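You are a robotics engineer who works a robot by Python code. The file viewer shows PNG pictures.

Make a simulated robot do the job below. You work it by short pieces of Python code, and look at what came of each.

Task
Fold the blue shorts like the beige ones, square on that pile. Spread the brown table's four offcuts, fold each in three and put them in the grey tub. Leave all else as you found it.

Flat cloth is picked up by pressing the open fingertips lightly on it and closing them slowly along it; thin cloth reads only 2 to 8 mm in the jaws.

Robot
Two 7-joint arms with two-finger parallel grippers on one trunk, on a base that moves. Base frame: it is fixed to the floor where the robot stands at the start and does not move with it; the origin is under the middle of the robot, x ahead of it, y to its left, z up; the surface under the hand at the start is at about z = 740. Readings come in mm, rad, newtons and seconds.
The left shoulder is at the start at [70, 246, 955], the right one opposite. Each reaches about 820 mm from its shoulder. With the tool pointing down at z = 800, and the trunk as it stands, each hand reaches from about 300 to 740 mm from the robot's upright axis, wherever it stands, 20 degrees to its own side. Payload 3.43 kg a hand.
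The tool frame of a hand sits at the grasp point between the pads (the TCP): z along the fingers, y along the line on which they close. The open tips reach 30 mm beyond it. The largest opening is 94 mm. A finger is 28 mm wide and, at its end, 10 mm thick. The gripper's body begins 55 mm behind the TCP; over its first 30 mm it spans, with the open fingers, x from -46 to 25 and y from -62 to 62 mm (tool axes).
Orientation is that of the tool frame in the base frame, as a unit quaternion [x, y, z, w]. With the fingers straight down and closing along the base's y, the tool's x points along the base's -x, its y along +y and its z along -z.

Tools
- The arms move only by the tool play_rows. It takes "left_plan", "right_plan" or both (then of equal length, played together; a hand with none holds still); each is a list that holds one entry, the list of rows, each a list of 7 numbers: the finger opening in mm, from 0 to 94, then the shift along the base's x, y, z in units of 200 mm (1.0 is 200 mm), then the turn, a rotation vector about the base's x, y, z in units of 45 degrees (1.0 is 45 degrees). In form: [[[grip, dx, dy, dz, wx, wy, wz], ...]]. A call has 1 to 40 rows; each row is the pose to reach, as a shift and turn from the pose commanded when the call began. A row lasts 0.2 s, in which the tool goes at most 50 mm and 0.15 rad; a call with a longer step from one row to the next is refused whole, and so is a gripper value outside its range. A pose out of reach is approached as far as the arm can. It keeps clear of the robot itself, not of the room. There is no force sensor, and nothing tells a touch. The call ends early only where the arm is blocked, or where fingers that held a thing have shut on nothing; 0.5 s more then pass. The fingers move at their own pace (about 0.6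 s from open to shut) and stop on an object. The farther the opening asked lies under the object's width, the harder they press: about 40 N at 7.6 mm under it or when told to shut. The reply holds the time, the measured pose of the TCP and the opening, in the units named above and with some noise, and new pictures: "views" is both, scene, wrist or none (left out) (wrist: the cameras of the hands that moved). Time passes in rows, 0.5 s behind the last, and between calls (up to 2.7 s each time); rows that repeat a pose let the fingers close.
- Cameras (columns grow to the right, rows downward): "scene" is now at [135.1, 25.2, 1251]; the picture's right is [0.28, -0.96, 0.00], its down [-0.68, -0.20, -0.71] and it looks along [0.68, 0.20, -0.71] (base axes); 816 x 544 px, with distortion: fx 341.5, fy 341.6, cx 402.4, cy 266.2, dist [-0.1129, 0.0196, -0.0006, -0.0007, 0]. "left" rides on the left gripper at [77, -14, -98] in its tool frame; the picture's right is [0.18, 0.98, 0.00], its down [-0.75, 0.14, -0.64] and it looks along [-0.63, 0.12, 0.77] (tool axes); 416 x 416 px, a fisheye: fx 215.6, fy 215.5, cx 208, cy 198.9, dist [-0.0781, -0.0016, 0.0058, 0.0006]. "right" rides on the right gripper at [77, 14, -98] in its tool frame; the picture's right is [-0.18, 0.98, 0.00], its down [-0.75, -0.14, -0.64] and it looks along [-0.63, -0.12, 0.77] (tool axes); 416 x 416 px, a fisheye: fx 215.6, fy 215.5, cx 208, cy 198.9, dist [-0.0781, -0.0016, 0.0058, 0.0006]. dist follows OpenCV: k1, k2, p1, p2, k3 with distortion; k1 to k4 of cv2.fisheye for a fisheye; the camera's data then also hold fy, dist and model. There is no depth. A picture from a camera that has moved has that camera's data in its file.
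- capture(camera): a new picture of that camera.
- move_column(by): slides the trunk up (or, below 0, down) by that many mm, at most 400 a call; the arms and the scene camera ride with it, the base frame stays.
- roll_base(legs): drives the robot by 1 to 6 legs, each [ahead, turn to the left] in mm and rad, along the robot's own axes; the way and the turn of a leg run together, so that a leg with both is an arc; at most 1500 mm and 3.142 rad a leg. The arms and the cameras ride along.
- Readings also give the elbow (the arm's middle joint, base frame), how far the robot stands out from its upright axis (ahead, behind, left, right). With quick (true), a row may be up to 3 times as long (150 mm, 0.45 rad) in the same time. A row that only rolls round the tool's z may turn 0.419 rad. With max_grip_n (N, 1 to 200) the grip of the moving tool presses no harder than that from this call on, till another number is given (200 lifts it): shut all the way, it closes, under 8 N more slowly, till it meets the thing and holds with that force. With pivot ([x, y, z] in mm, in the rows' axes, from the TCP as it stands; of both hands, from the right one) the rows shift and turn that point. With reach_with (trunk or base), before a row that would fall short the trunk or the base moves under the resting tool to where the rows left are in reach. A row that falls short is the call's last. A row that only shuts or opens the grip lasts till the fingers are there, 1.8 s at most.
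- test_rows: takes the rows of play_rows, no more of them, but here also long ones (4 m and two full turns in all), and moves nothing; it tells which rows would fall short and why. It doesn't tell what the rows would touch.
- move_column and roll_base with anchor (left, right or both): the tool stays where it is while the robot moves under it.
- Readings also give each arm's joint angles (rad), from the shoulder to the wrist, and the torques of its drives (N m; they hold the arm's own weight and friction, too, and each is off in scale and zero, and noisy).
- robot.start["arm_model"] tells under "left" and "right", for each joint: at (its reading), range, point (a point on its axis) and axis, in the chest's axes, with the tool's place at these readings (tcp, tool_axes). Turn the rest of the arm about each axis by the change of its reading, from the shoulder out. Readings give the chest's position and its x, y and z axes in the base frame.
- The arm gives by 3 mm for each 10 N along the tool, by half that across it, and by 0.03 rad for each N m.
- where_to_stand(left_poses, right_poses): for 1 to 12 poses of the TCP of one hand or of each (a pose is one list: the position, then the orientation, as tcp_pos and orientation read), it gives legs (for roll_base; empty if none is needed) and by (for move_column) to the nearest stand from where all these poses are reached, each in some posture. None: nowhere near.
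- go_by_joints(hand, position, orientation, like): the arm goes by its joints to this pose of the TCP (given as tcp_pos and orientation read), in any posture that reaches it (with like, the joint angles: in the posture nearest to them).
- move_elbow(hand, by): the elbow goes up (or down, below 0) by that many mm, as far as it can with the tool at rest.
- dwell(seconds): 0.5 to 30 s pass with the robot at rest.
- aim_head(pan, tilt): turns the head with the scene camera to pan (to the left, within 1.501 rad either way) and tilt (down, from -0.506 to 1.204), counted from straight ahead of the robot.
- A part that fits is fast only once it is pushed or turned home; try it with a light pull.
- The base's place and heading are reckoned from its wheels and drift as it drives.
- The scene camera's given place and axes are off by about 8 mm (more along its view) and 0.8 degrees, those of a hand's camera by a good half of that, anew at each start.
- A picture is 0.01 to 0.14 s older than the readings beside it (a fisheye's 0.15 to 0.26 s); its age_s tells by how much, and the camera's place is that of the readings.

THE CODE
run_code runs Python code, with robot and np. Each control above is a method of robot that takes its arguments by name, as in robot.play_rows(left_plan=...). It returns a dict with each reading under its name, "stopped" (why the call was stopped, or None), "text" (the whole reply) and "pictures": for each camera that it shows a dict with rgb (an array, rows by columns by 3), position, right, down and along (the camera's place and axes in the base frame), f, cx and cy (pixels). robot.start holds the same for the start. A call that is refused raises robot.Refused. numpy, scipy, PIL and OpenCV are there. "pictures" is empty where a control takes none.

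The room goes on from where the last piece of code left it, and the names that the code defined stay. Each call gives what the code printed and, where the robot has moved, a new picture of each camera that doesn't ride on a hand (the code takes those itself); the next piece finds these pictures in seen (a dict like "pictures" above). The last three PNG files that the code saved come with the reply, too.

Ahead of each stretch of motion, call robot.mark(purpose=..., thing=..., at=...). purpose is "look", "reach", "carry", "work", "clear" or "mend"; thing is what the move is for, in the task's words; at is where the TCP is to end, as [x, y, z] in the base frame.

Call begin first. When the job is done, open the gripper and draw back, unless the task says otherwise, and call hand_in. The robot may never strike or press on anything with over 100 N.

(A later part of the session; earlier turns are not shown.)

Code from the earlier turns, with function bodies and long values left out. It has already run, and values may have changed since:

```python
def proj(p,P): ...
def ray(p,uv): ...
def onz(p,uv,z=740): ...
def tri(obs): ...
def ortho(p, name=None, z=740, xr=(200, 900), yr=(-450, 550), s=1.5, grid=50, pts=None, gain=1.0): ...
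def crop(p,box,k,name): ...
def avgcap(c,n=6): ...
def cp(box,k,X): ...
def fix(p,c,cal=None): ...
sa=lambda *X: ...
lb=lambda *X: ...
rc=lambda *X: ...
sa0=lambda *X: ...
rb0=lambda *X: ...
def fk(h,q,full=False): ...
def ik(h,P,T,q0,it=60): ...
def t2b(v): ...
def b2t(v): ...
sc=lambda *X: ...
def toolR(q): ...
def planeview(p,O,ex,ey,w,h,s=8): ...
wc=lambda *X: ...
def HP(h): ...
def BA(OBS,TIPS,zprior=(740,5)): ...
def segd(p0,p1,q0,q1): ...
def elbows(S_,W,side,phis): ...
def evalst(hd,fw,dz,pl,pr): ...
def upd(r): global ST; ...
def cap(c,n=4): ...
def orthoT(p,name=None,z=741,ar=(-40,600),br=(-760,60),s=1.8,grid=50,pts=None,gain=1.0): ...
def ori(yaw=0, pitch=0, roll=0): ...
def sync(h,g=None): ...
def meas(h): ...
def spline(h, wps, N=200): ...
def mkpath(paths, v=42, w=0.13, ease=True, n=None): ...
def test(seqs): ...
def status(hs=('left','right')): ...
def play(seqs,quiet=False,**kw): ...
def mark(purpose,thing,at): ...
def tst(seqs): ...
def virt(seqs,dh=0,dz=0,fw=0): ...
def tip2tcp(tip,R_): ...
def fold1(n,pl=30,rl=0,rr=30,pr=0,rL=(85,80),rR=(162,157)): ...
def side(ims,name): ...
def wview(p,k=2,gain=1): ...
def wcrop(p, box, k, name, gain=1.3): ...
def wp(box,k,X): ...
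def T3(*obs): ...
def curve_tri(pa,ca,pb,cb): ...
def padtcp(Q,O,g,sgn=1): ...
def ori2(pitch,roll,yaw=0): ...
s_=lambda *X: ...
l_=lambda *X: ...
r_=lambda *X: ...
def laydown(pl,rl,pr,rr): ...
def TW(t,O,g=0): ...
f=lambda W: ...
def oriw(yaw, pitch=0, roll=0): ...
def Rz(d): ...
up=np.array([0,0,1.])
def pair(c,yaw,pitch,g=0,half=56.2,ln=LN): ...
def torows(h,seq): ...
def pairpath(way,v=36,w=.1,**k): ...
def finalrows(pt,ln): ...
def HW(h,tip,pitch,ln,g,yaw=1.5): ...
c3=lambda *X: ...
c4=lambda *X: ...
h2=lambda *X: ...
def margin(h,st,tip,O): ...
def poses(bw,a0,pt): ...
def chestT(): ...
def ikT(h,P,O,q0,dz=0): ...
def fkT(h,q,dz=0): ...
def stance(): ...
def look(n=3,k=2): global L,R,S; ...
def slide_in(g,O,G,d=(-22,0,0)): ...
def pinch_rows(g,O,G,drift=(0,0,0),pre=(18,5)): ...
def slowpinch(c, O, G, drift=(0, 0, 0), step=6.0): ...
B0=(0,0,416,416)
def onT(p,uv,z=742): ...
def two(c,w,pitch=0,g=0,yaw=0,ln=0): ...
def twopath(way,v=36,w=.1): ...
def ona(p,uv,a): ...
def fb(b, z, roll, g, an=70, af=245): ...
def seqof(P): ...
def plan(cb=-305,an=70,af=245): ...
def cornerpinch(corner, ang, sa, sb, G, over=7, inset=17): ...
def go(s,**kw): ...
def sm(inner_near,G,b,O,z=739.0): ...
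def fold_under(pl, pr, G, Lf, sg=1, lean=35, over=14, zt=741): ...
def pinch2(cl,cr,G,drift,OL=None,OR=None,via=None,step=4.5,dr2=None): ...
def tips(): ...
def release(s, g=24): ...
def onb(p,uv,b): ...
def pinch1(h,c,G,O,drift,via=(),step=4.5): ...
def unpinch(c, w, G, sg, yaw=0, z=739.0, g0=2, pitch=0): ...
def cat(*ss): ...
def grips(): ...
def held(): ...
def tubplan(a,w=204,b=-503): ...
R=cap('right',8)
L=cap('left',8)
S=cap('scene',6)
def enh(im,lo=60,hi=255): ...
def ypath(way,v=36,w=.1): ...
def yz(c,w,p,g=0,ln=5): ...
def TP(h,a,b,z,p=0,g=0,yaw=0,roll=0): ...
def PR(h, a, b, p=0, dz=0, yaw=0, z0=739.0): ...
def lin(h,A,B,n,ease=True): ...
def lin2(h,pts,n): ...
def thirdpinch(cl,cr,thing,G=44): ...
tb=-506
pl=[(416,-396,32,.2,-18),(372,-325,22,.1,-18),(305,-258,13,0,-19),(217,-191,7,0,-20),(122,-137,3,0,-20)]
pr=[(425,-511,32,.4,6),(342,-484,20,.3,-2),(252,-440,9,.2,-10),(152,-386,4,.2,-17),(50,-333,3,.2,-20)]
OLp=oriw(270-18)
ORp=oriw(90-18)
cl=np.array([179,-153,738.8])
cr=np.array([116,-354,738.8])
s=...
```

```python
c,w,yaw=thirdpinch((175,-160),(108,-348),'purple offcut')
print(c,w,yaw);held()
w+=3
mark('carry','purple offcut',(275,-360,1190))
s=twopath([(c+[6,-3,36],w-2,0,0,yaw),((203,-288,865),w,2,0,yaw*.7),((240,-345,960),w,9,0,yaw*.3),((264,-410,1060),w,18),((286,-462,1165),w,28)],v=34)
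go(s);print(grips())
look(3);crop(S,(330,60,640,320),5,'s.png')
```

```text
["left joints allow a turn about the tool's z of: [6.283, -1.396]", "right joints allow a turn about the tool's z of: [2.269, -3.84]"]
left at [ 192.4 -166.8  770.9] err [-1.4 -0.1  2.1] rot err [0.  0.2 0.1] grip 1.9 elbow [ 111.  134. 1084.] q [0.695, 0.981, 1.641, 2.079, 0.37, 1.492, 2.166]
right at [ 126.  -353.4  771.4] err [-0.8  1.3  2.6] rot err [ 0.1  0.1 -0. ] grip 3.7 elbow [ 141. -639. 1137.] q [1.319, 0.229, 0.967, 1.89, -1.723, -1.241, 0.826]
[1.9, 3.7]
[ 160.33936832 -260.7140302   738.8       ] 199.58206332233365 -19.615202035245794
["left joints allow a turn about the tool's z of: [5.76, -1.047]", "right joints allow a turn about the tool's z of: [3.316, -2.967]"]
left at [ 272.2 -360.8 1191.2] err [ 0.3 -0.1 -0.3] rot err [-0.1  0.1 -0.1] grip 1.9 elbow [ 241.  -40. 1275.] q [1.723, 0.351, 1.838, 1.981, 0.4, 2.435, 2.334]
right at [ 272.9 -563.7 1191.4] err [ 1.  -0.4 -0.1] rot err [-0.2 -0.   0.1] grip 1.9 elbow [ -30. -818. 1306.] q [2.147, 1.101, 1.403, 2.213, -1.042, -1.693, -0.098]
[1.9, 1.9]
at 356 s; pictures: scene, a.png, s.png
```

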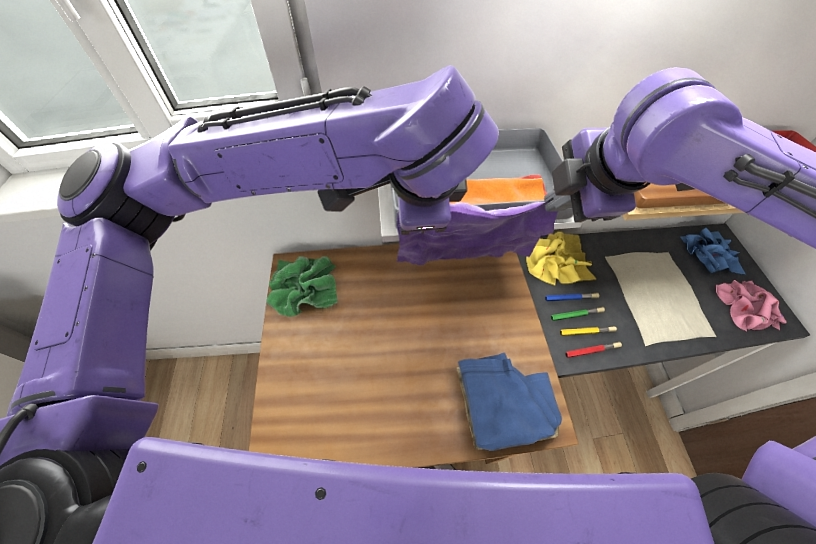

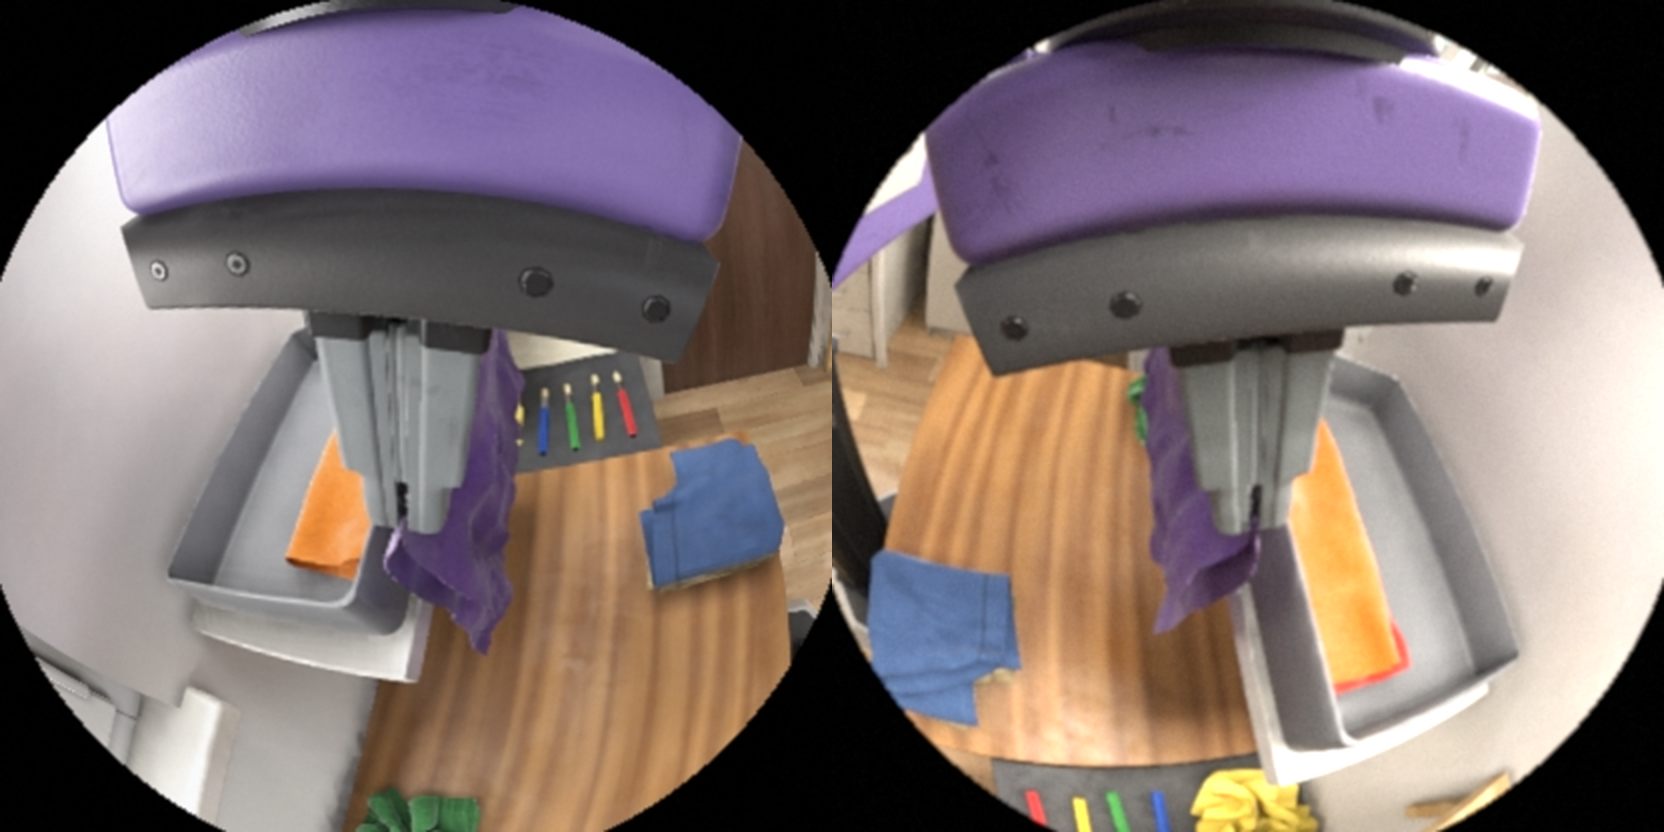

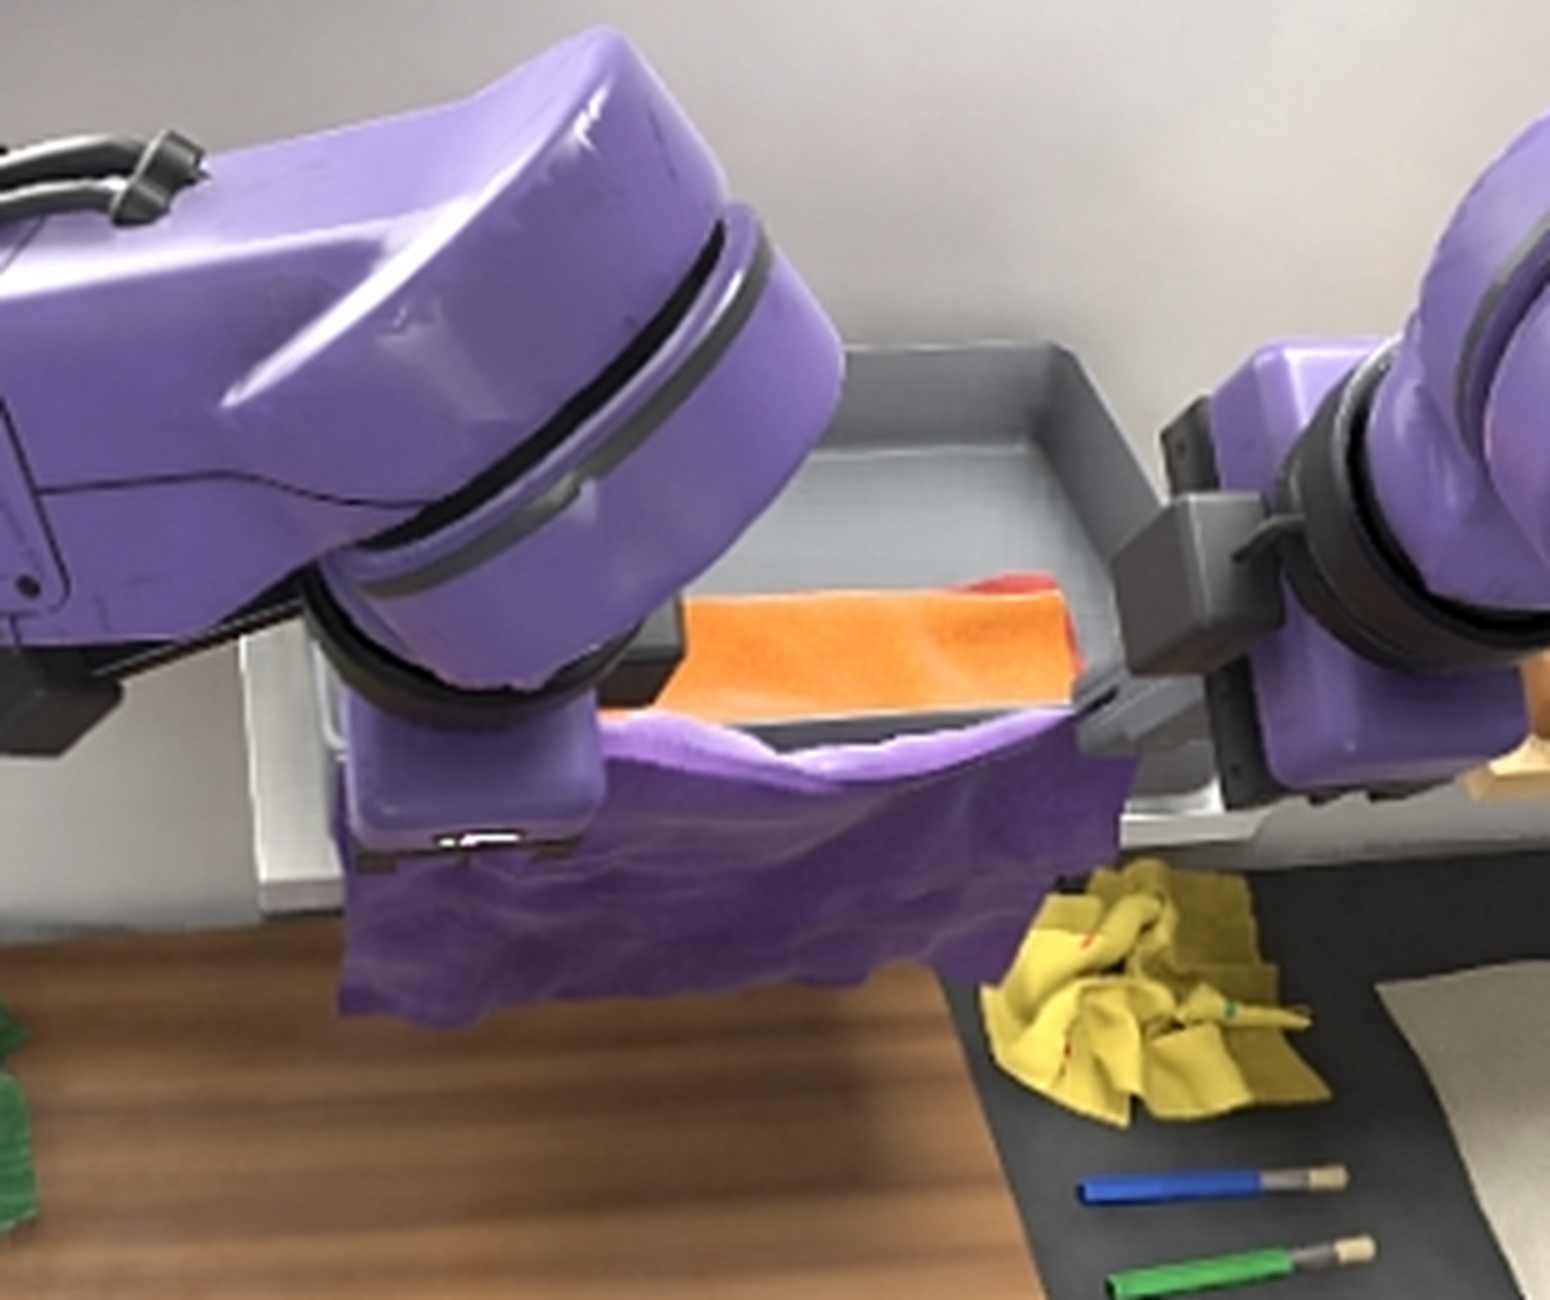

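```python
w+=2.5
mark('work','purple offcut',(541,-404,1150))
s=twopath([((325,-492,1186),w,30),((400,tb,1196),w,30),((472,tb,1190),w,29),((520,tb,1163),w,28),((543,tb,1140),w,29),((556,tb,1125),w,30)],v=23)
go(s);print(grips())
look(3);crop(S,(370,90,600,250),6,'s.png')
```

```text
["left joints allow a turn about the tool's z of: [5.061, -1.222]", "right joints allow a turn about the tool's z of: [4.538, -2.269]"]
left at [ 541.  -404.1 1150.5] err [ 0.  -0.6 -0.5] rot err [-0.2 -0.1 -0. ] grip 1.9 elbow [ 234. -153. 1244.] q [1.607, -0.038, 1.866, 0.773, 0.401, 1.791, 1.939]
right at [ 541.5 -608.5 1150. ] err [ 0.5 -0.  -1. ] rot err [-0.   0.  -0.1] grip 1.9 elbow [ 124. -698. 1280.] q [1.785, 0.459, 1.452, 0.981, -1.197, -1.382, -0.791]
[1.9, 1.9]
at 360 s; pictures: scene, a.png, s.png
```

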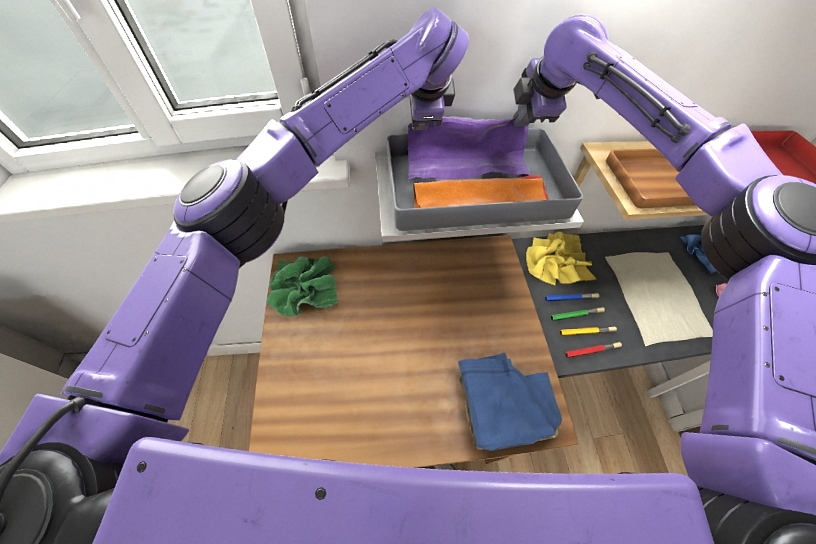

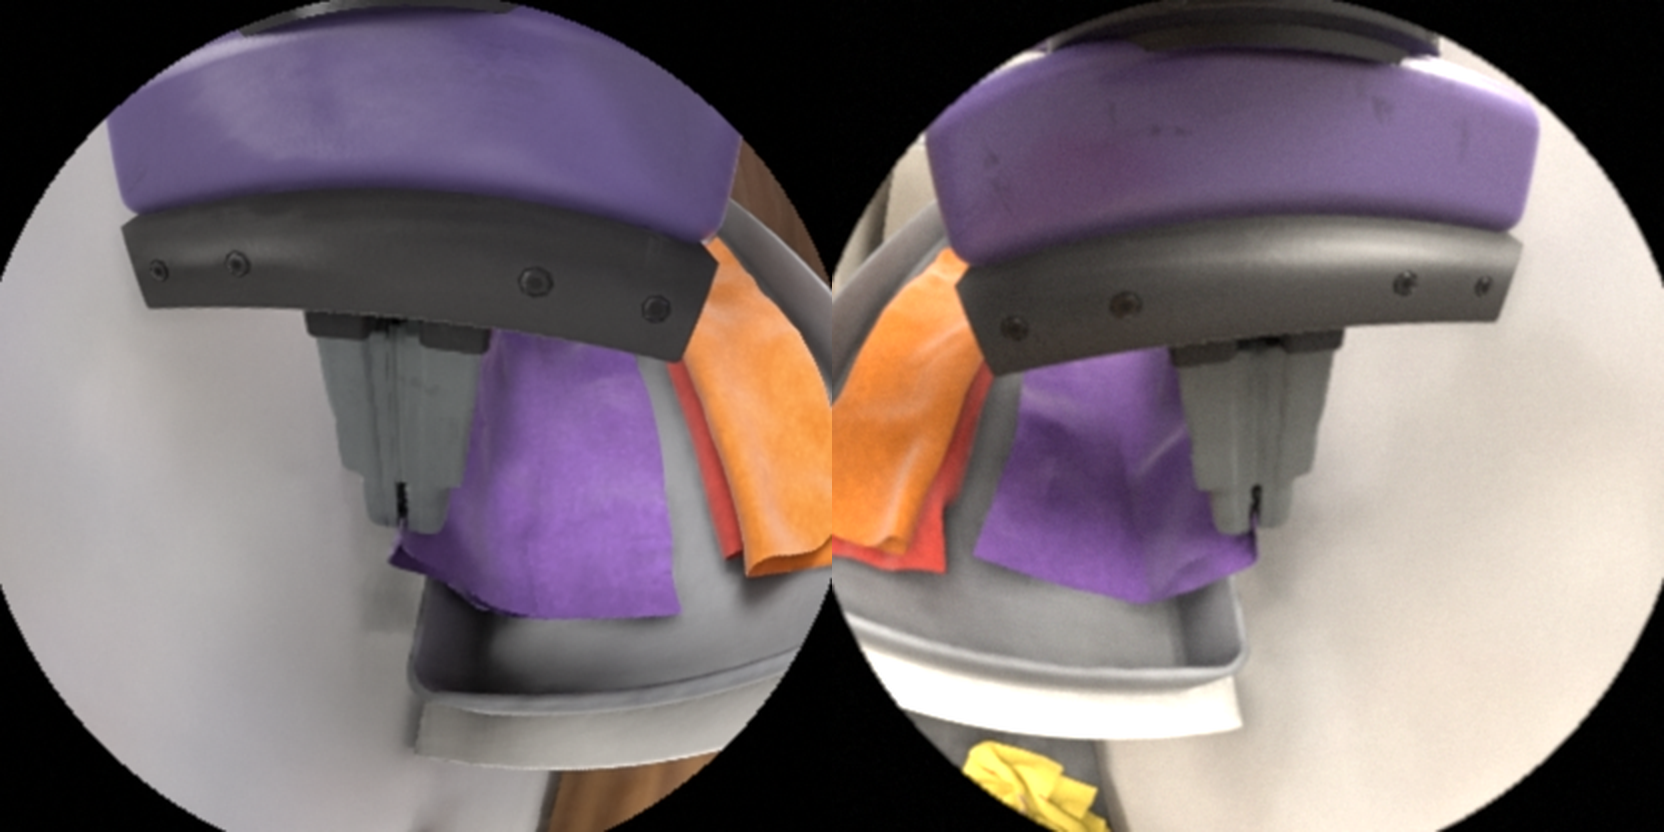

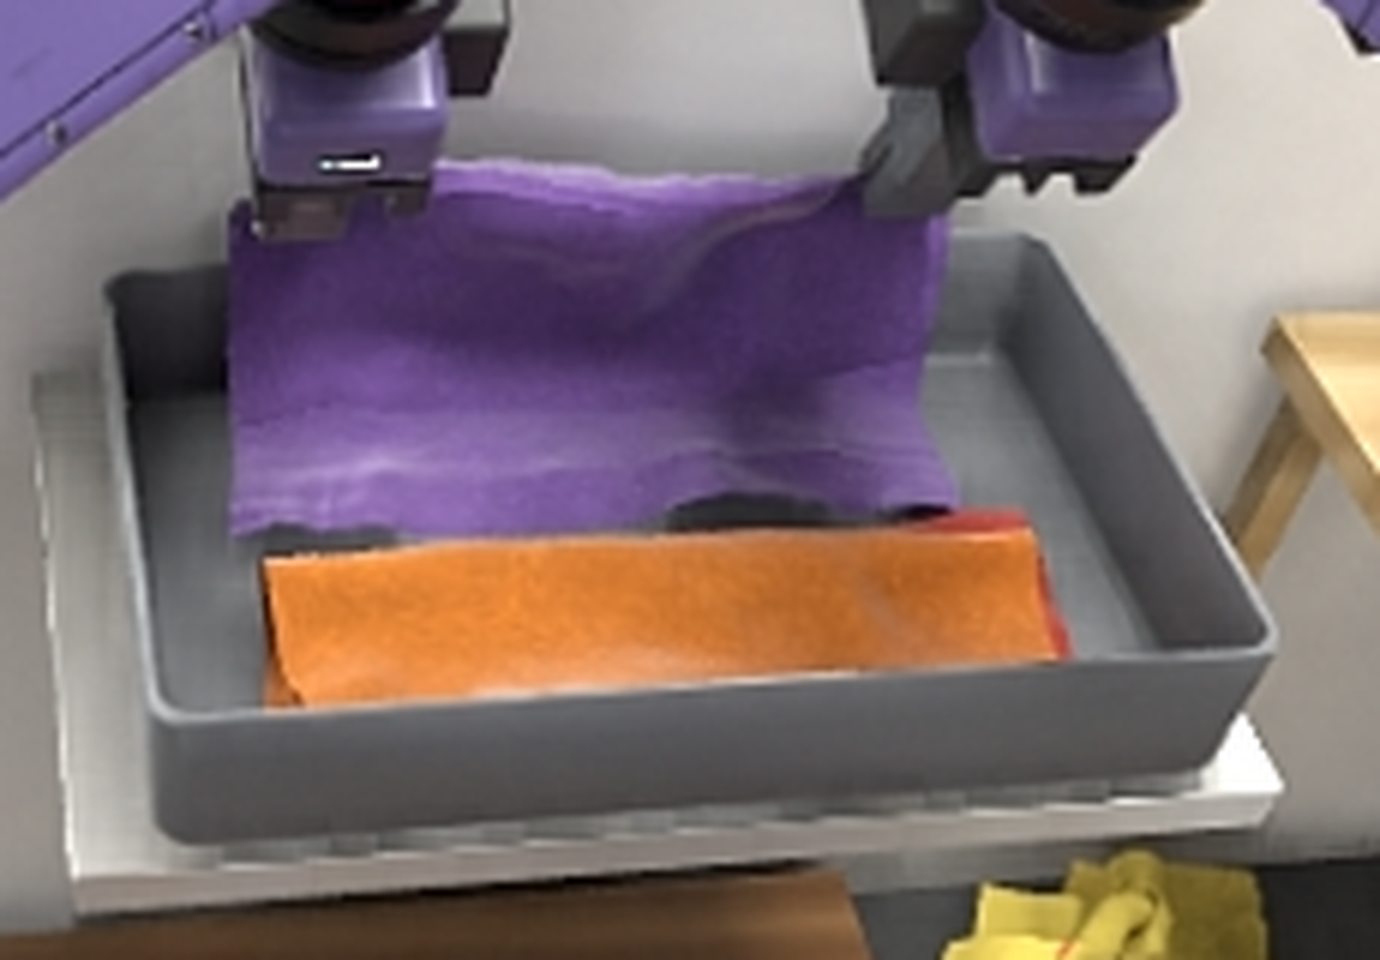

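```python
bx=(370,90,600,250)
print(T3((S,cp(bx,6,(232,535))),(L,wp(B0,2,(679,613)))),T3((S,cp(bx,6,(962,508))),(R,wp(B0,2,(141,555)))))
print([onT(S,cp(bx,6,p),1057) for p in ((232,535),(450,535),(620,530),(962,508))])
side([orthoT(L,None,1057,(400,580),(-520,-340),3.5,25),orthoT(R,None,1057,(400,580),(-660,-480),3.5,25)],'o.png')
```

```text
(array([ 469.8, -373.9, 1064.2]), [0.2, 0.2]) (array([ 462.3, -616.2, 1064.7]), [0.4, 0.4])
[array([ 478., -375., 1057.]), array([ 471.2, -446.1, 1057. ]), array([ 468.7, -502.6, 1057. ]), array([ 470.5, -621.6, 1057. ])]
at 360 s; pictures: o.png
```

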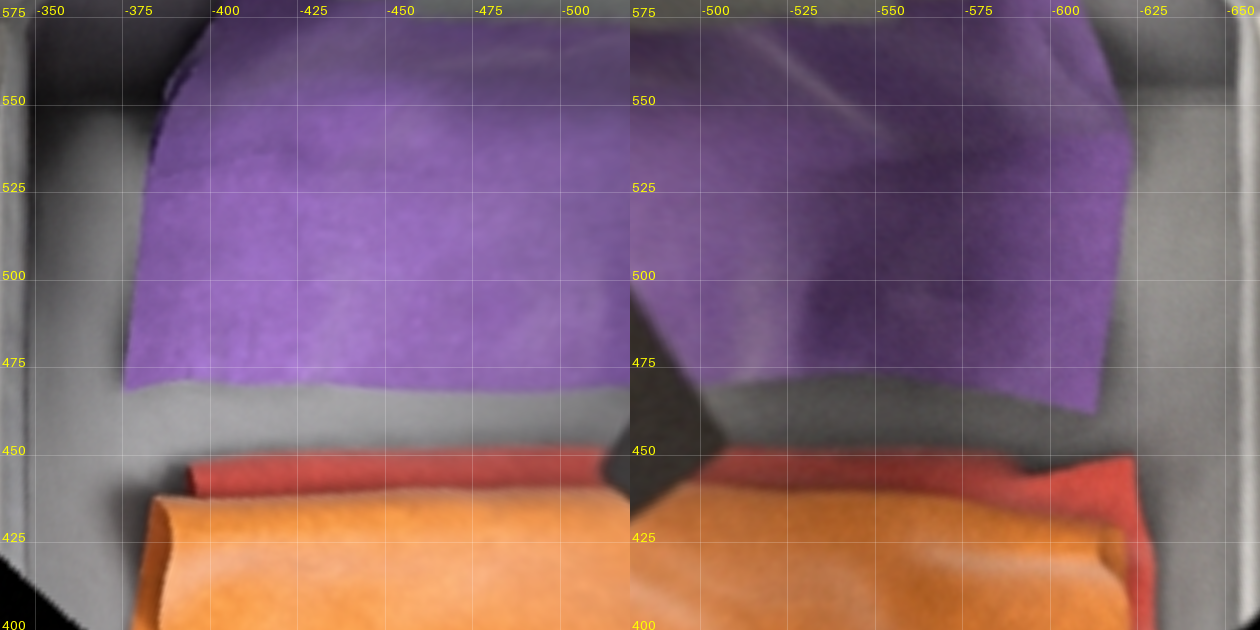

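```python
mark('work','purple offcut',(466,-400,1094))
s=twopath([((550,tb,1113),w,30),((527,tb+1,1101),w,31),((503,tb+3,1084),w,32),((483,tb+4,1068),w,32)],v=17)
go(s);print(grips())
look(3);crop(S,(370,90,600,250),6,'s.png')
side([orthoT(L,None,1060,(400,580),(-520,-340),3.5,25),orthoT(R,None,1060,(400,580),(-660,-480),3.5,25)],'o.png')
```

```text
["left joints allow a turn about the tool's z of: [5.585, -1.396]", "right joints allow a turn about the tool's z of: [3.491, -2.443]"]
left at [ 467.4 -399.5 1093. ] err [ 0.3 -0.  -0.4] rot err [0.  0.1 0.2] grip 1.9 elbow [ 245.  -90. 1205.] q [1.48, 0.182, 1.775, 1.326, 0.297, 1.895, 2.21]
right at [ 467.8 -604.2 1093.3] err [ 0.7  0.4 -0.1] rot err [-0.1  0.  -0.3] grip 1.9 elbow [  73. -765. 1269.] q [1.784, 0.752, 1.36, 1.524, -1.412, -1.253, -0.531]
[1.9, 1.9]
at 362 s; pictures: scene, a.png, s.png, o.png
```

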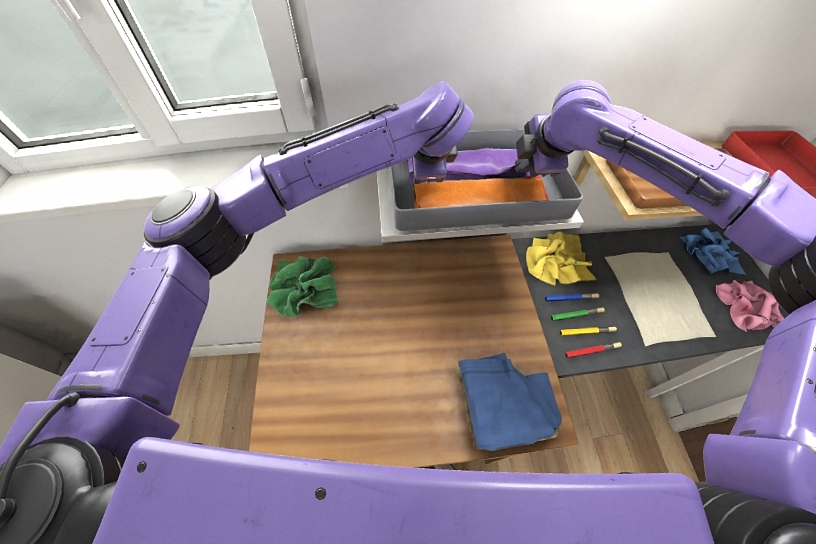

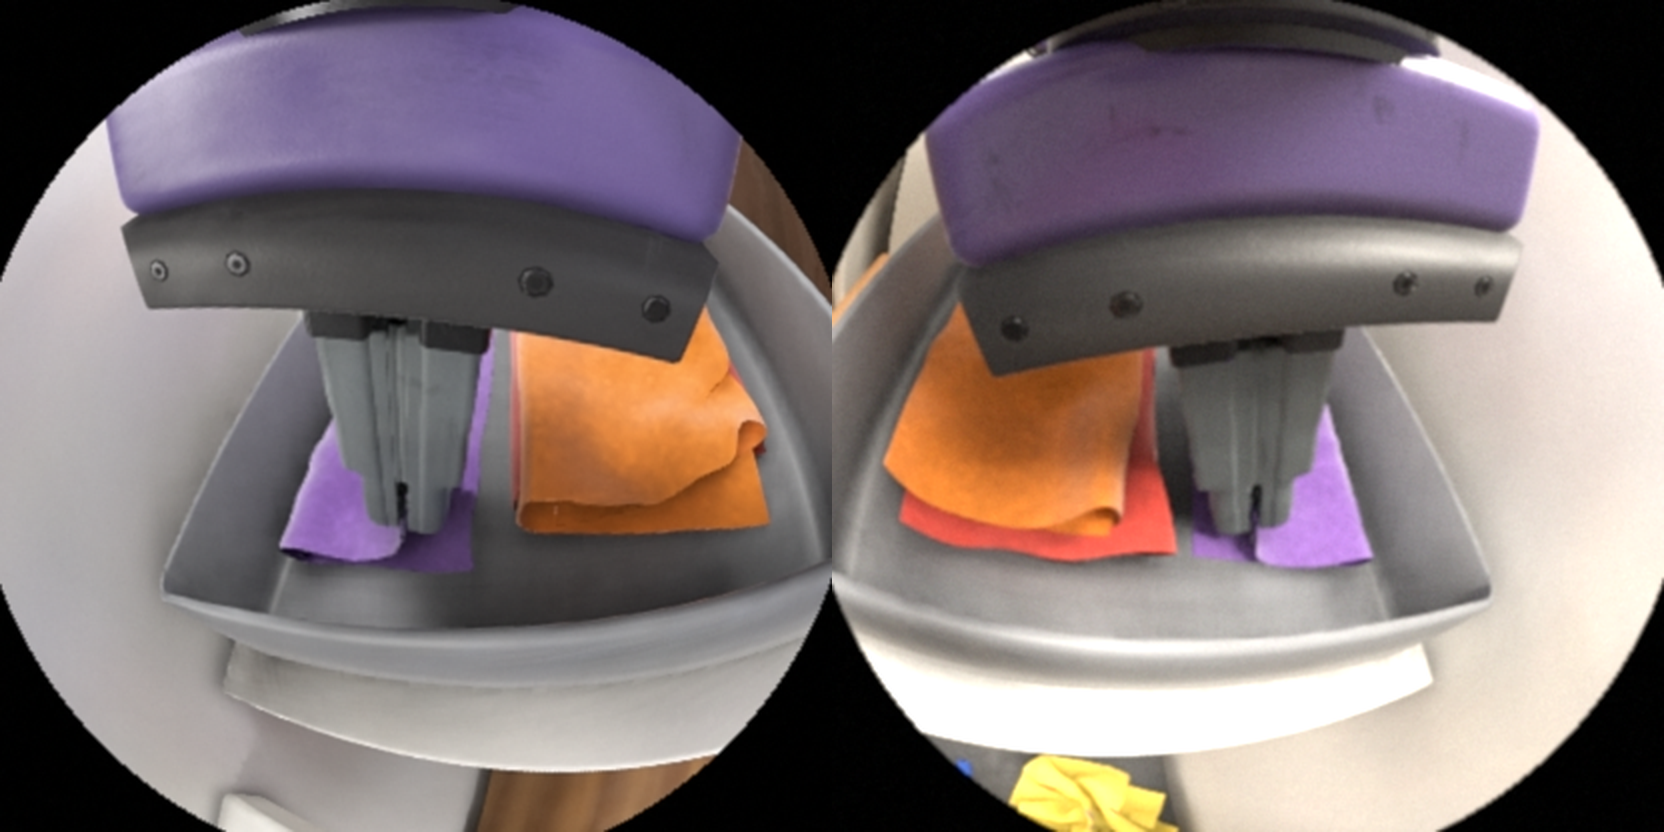

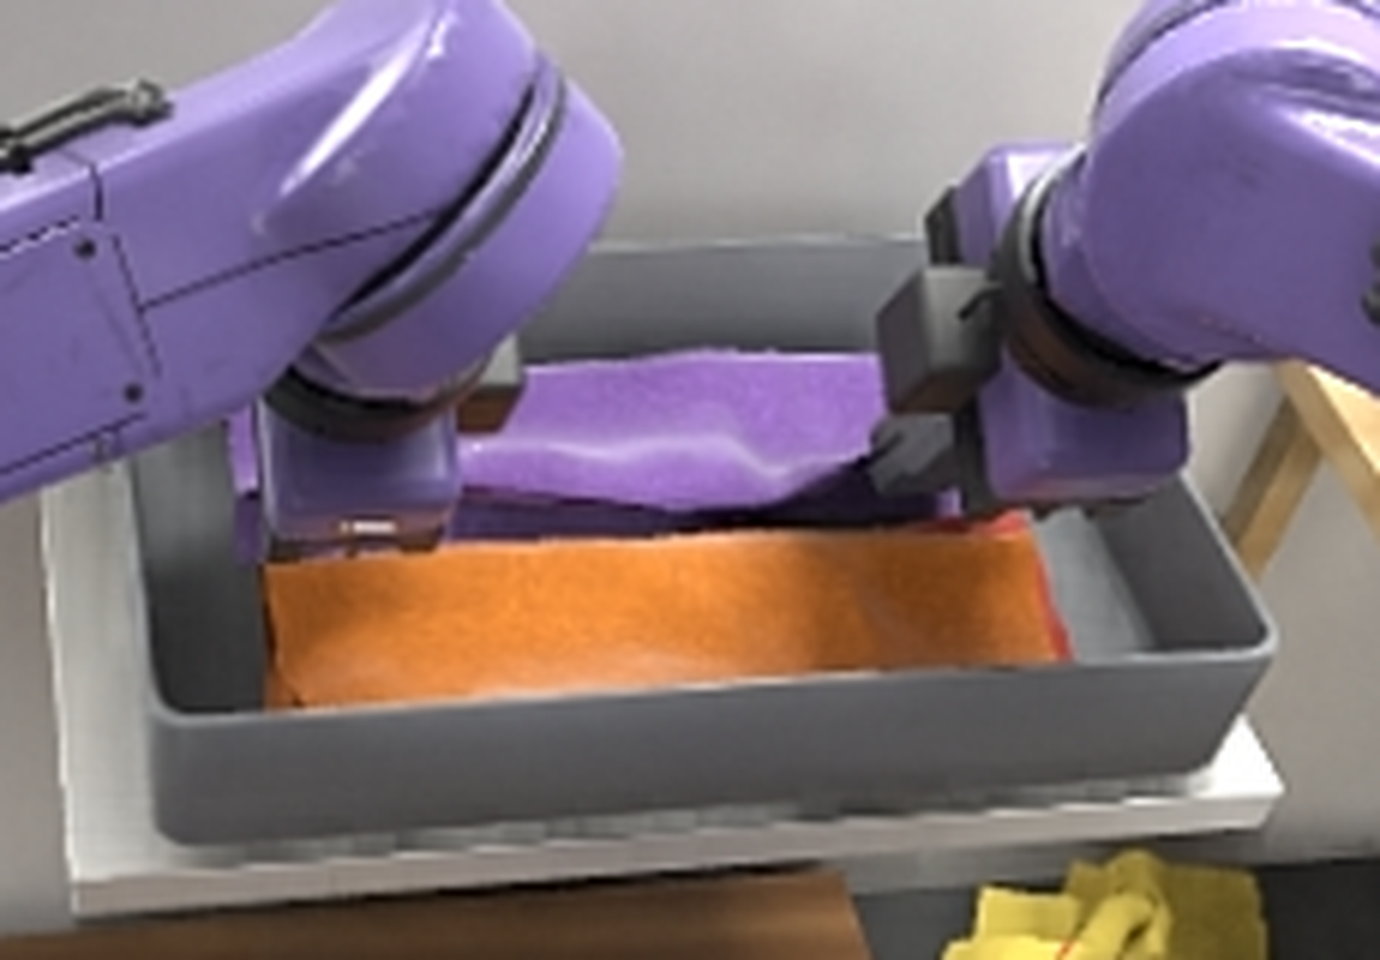

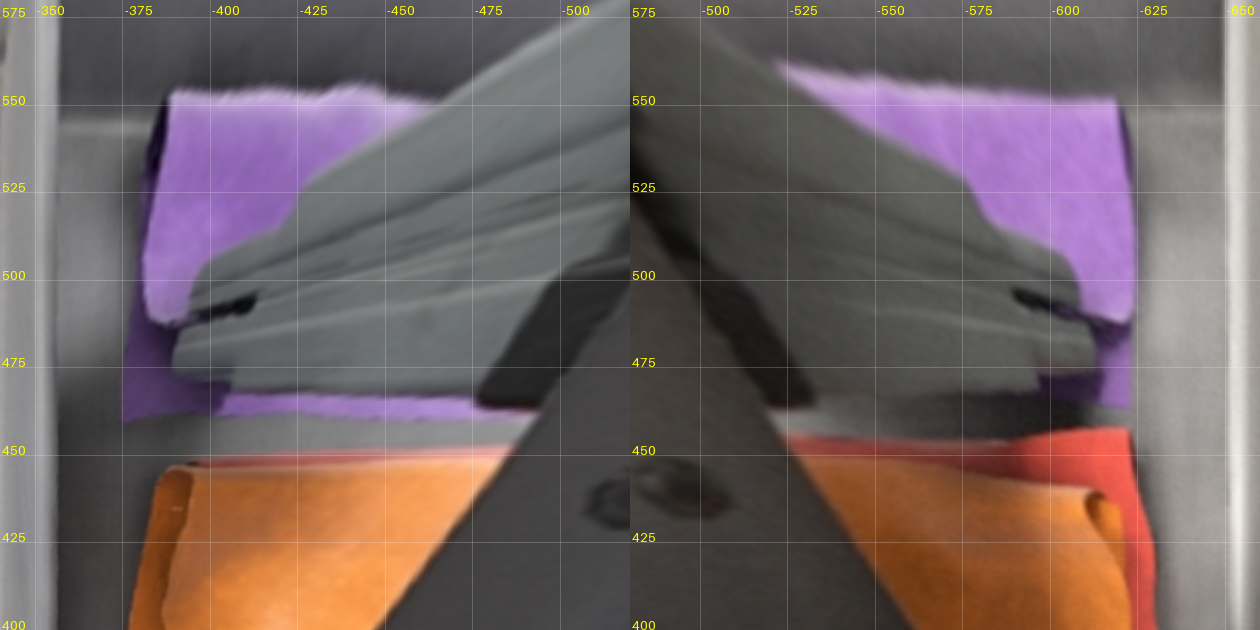

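```python
mark('clear','purple offcut',(410,-393,1187))
s=release(seqof([two((477,tb+4,1067),w,32)]),24)
go(s,quiet=True)
s=twopath([((470,tb+4,1081),w,30,26),((460,tb+4,1114),w+6,26,40),((425,tb+6,1162),w+12,22,70)],v=26)
go(s)
look(3);crop(S,(370,90,600,250),6,'s.png')
side([orthoT(L,None,1064,(340,580),(-650,-350),3,25),orthoT(R,None,1064,(340,580),(-650,-350),3,25)],'o.png')
```

```text
["left joints allow a turn about the tool's z of: [5.585, -1.396]", "right joints allow a turn about the tool's z of: [3.491, -2.443]"]
["left joints allow a turn about the tool's z of: [5.236, -1.571]", "right joints allow a turn about the tool's z of: [4.712, -2.618]"]
left at [ 414.5 -392.1 1189.9] err [ 0.8 -0.6  0.1] rot err [0.1 0.  0.1] grip 69.9 elbow [ 242.  -87. 1269.] q [1.698, 0.194, 1.815, 1.354, 0.487, 2.19, 2.056]
right at [ 414.6 -608.9 1189. ] err [ 0.9 -0.4 -0.8] rot err [ 0.2  0.1 -0.1] grip 69.9 elbow [  51. -769. 1315.] q [2.005, 0.784, 1.375, 1.539, -0.984, -1.644, -0.48]
at 365 s; pictures: scene, a.png, s.png, o.png
```

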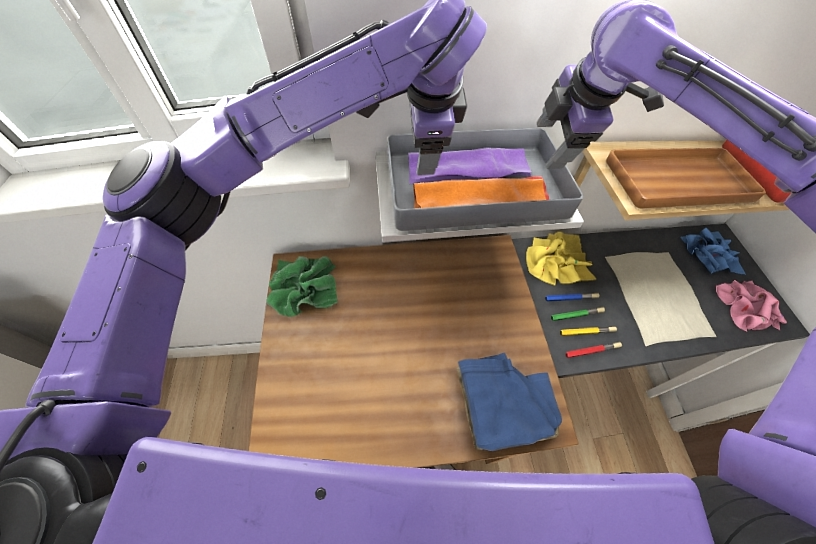

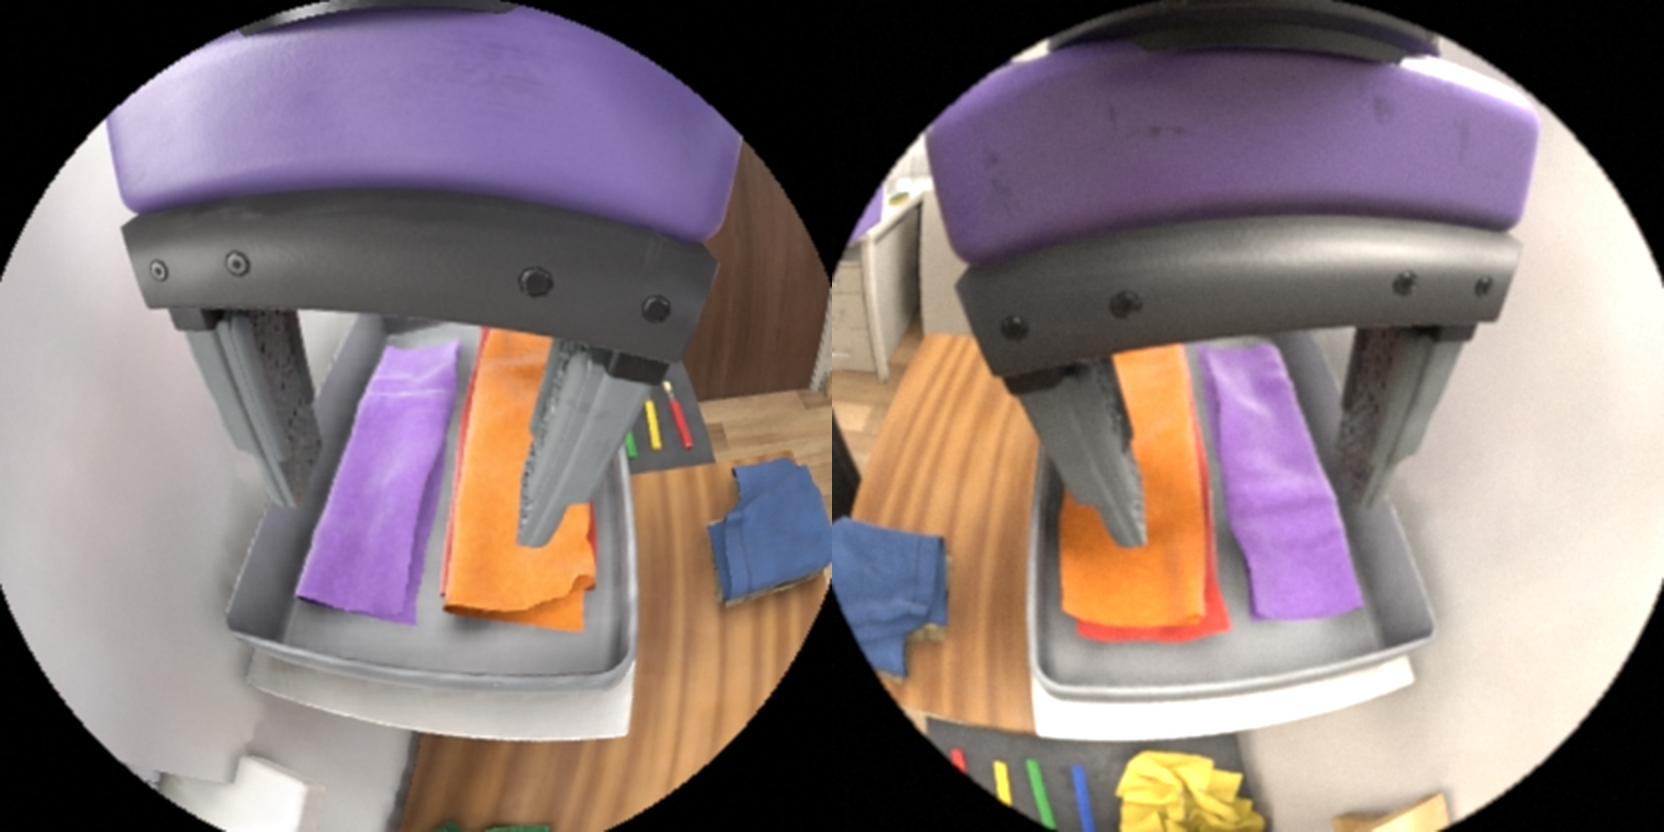

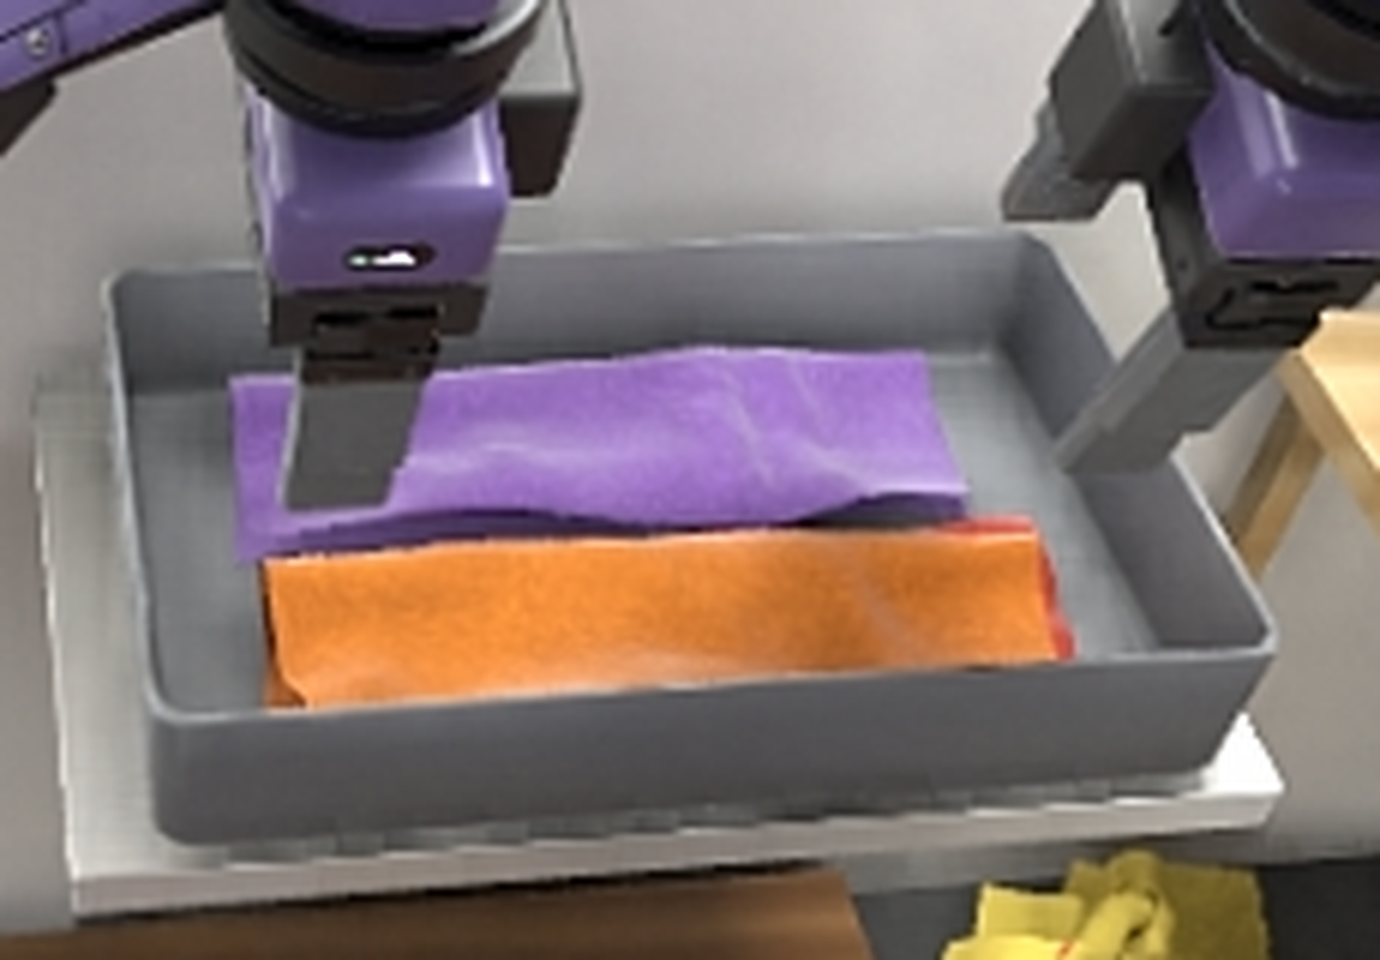

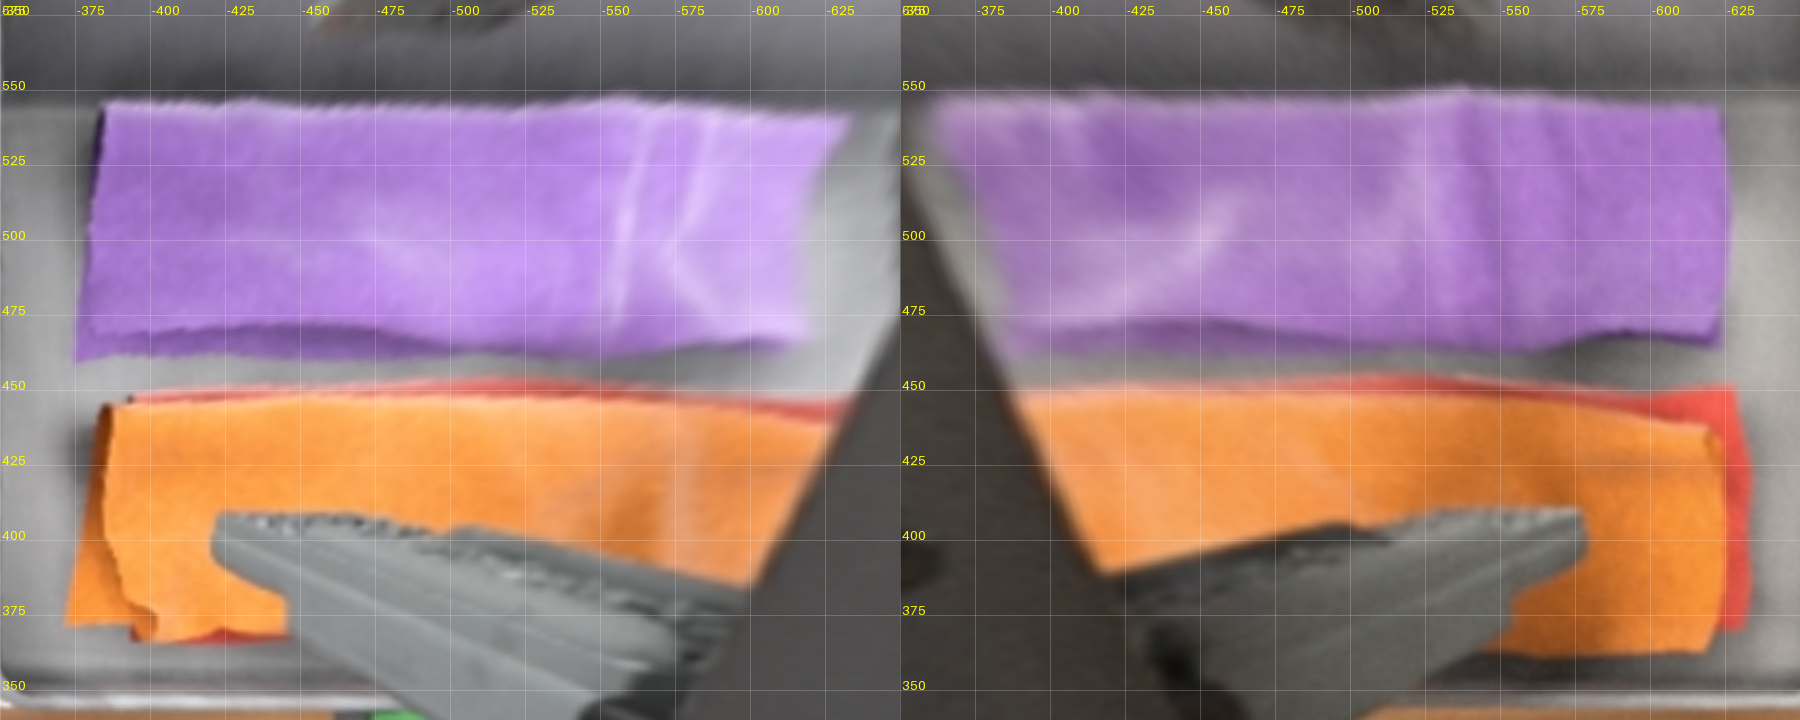

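```python
mark('reach','green offcut',(425,-45,890))
def TQ(h,a,b,z,p=0,g=0,yaw=0): return TW(np.array([a,b,z],float),Rz(yaw)@oriw(270 if h=='left' else 90,p),g)
s=mkpath({'left':[TQ('left',320,-368,1170,26,70),TQ('left',272,-270,1085,18,70),TQ('left',320,-130,960,14,80),TQ('left',435,-45,865,20,80)],
          'right':[TQ('right',320,-585,1170,26,70),TQ('right',262,-500,1085,20,70,5),TQ('right',270,-360,955,20,80,18),TQ('right',375,-205,840,24,80,30)]},v=44)
print(tst(s))
print(tst({'left':[PR('left',524,-38,26)],'right':[PR('right',397,-172,24,0,30)]}))
```

```text
every row is in reach
right hand would fall short: row 1 (row 1: the arm would meet the robot's body; short by 32.0 mm and 0.035 rad; the last pose is in reach with the trunk moved by -150.0 mm; with reach_with the robot looks for a place from which the rows are in reach)
at 365 s; pictures: scene
```

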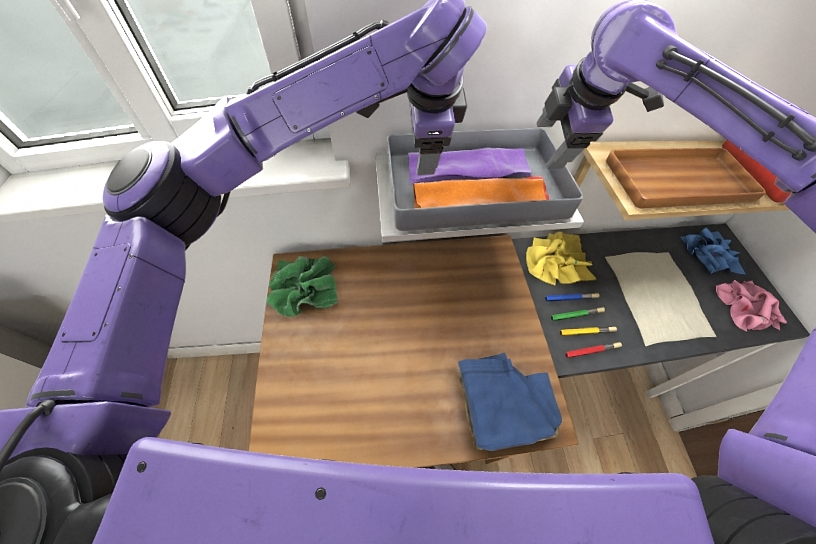

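```python
for yw,p in ((30,32),(45,28),(45,35),(60,30),(60,38),(75,32)):
    q={'right':[TQ('right',320,-585,1170,26,70),TQ('right',262,-500,1085,20,70,5),TQ('right',270,-360,955,22,80,yw*.6),TQ('right',375,-210,840,p,80,yw),PR('right',398,-174,p,0,yw),PR('right',270,-240,p*.7,0,yw*.7),PR('right',60,-330,4,0,yw*.3)]}
    print(yw,p,tst(q)[:130])
orthoT(S,'s.png',745,(330,580),(-230,30),3.6,25)
```

```text
30 32 right hand would fall short: row 5 (row 5: the arm would meet the robot's body; short by 8.0 mm and 0.0 rad; another posture of th
45 28 right hand would fall short: row 5 (row 5: the arm would meet the robot's body; short by 12.0 mm and 0.0 rad; another posture of t
45 35 every row is in reach
60 30 right hand would fall short: row 5 (row 5: the arm would meet the robot's body; short by 11.0 mm and 0.0 rad; another posture of t
60 38 every row is in reach
75 32 right hand would fall short: row 5 (row 5: the arm would meet the robot's body; short by 21.0 mm and 0.0 rad; another posture of t
at 365 s; pictures: scene, s.png
```

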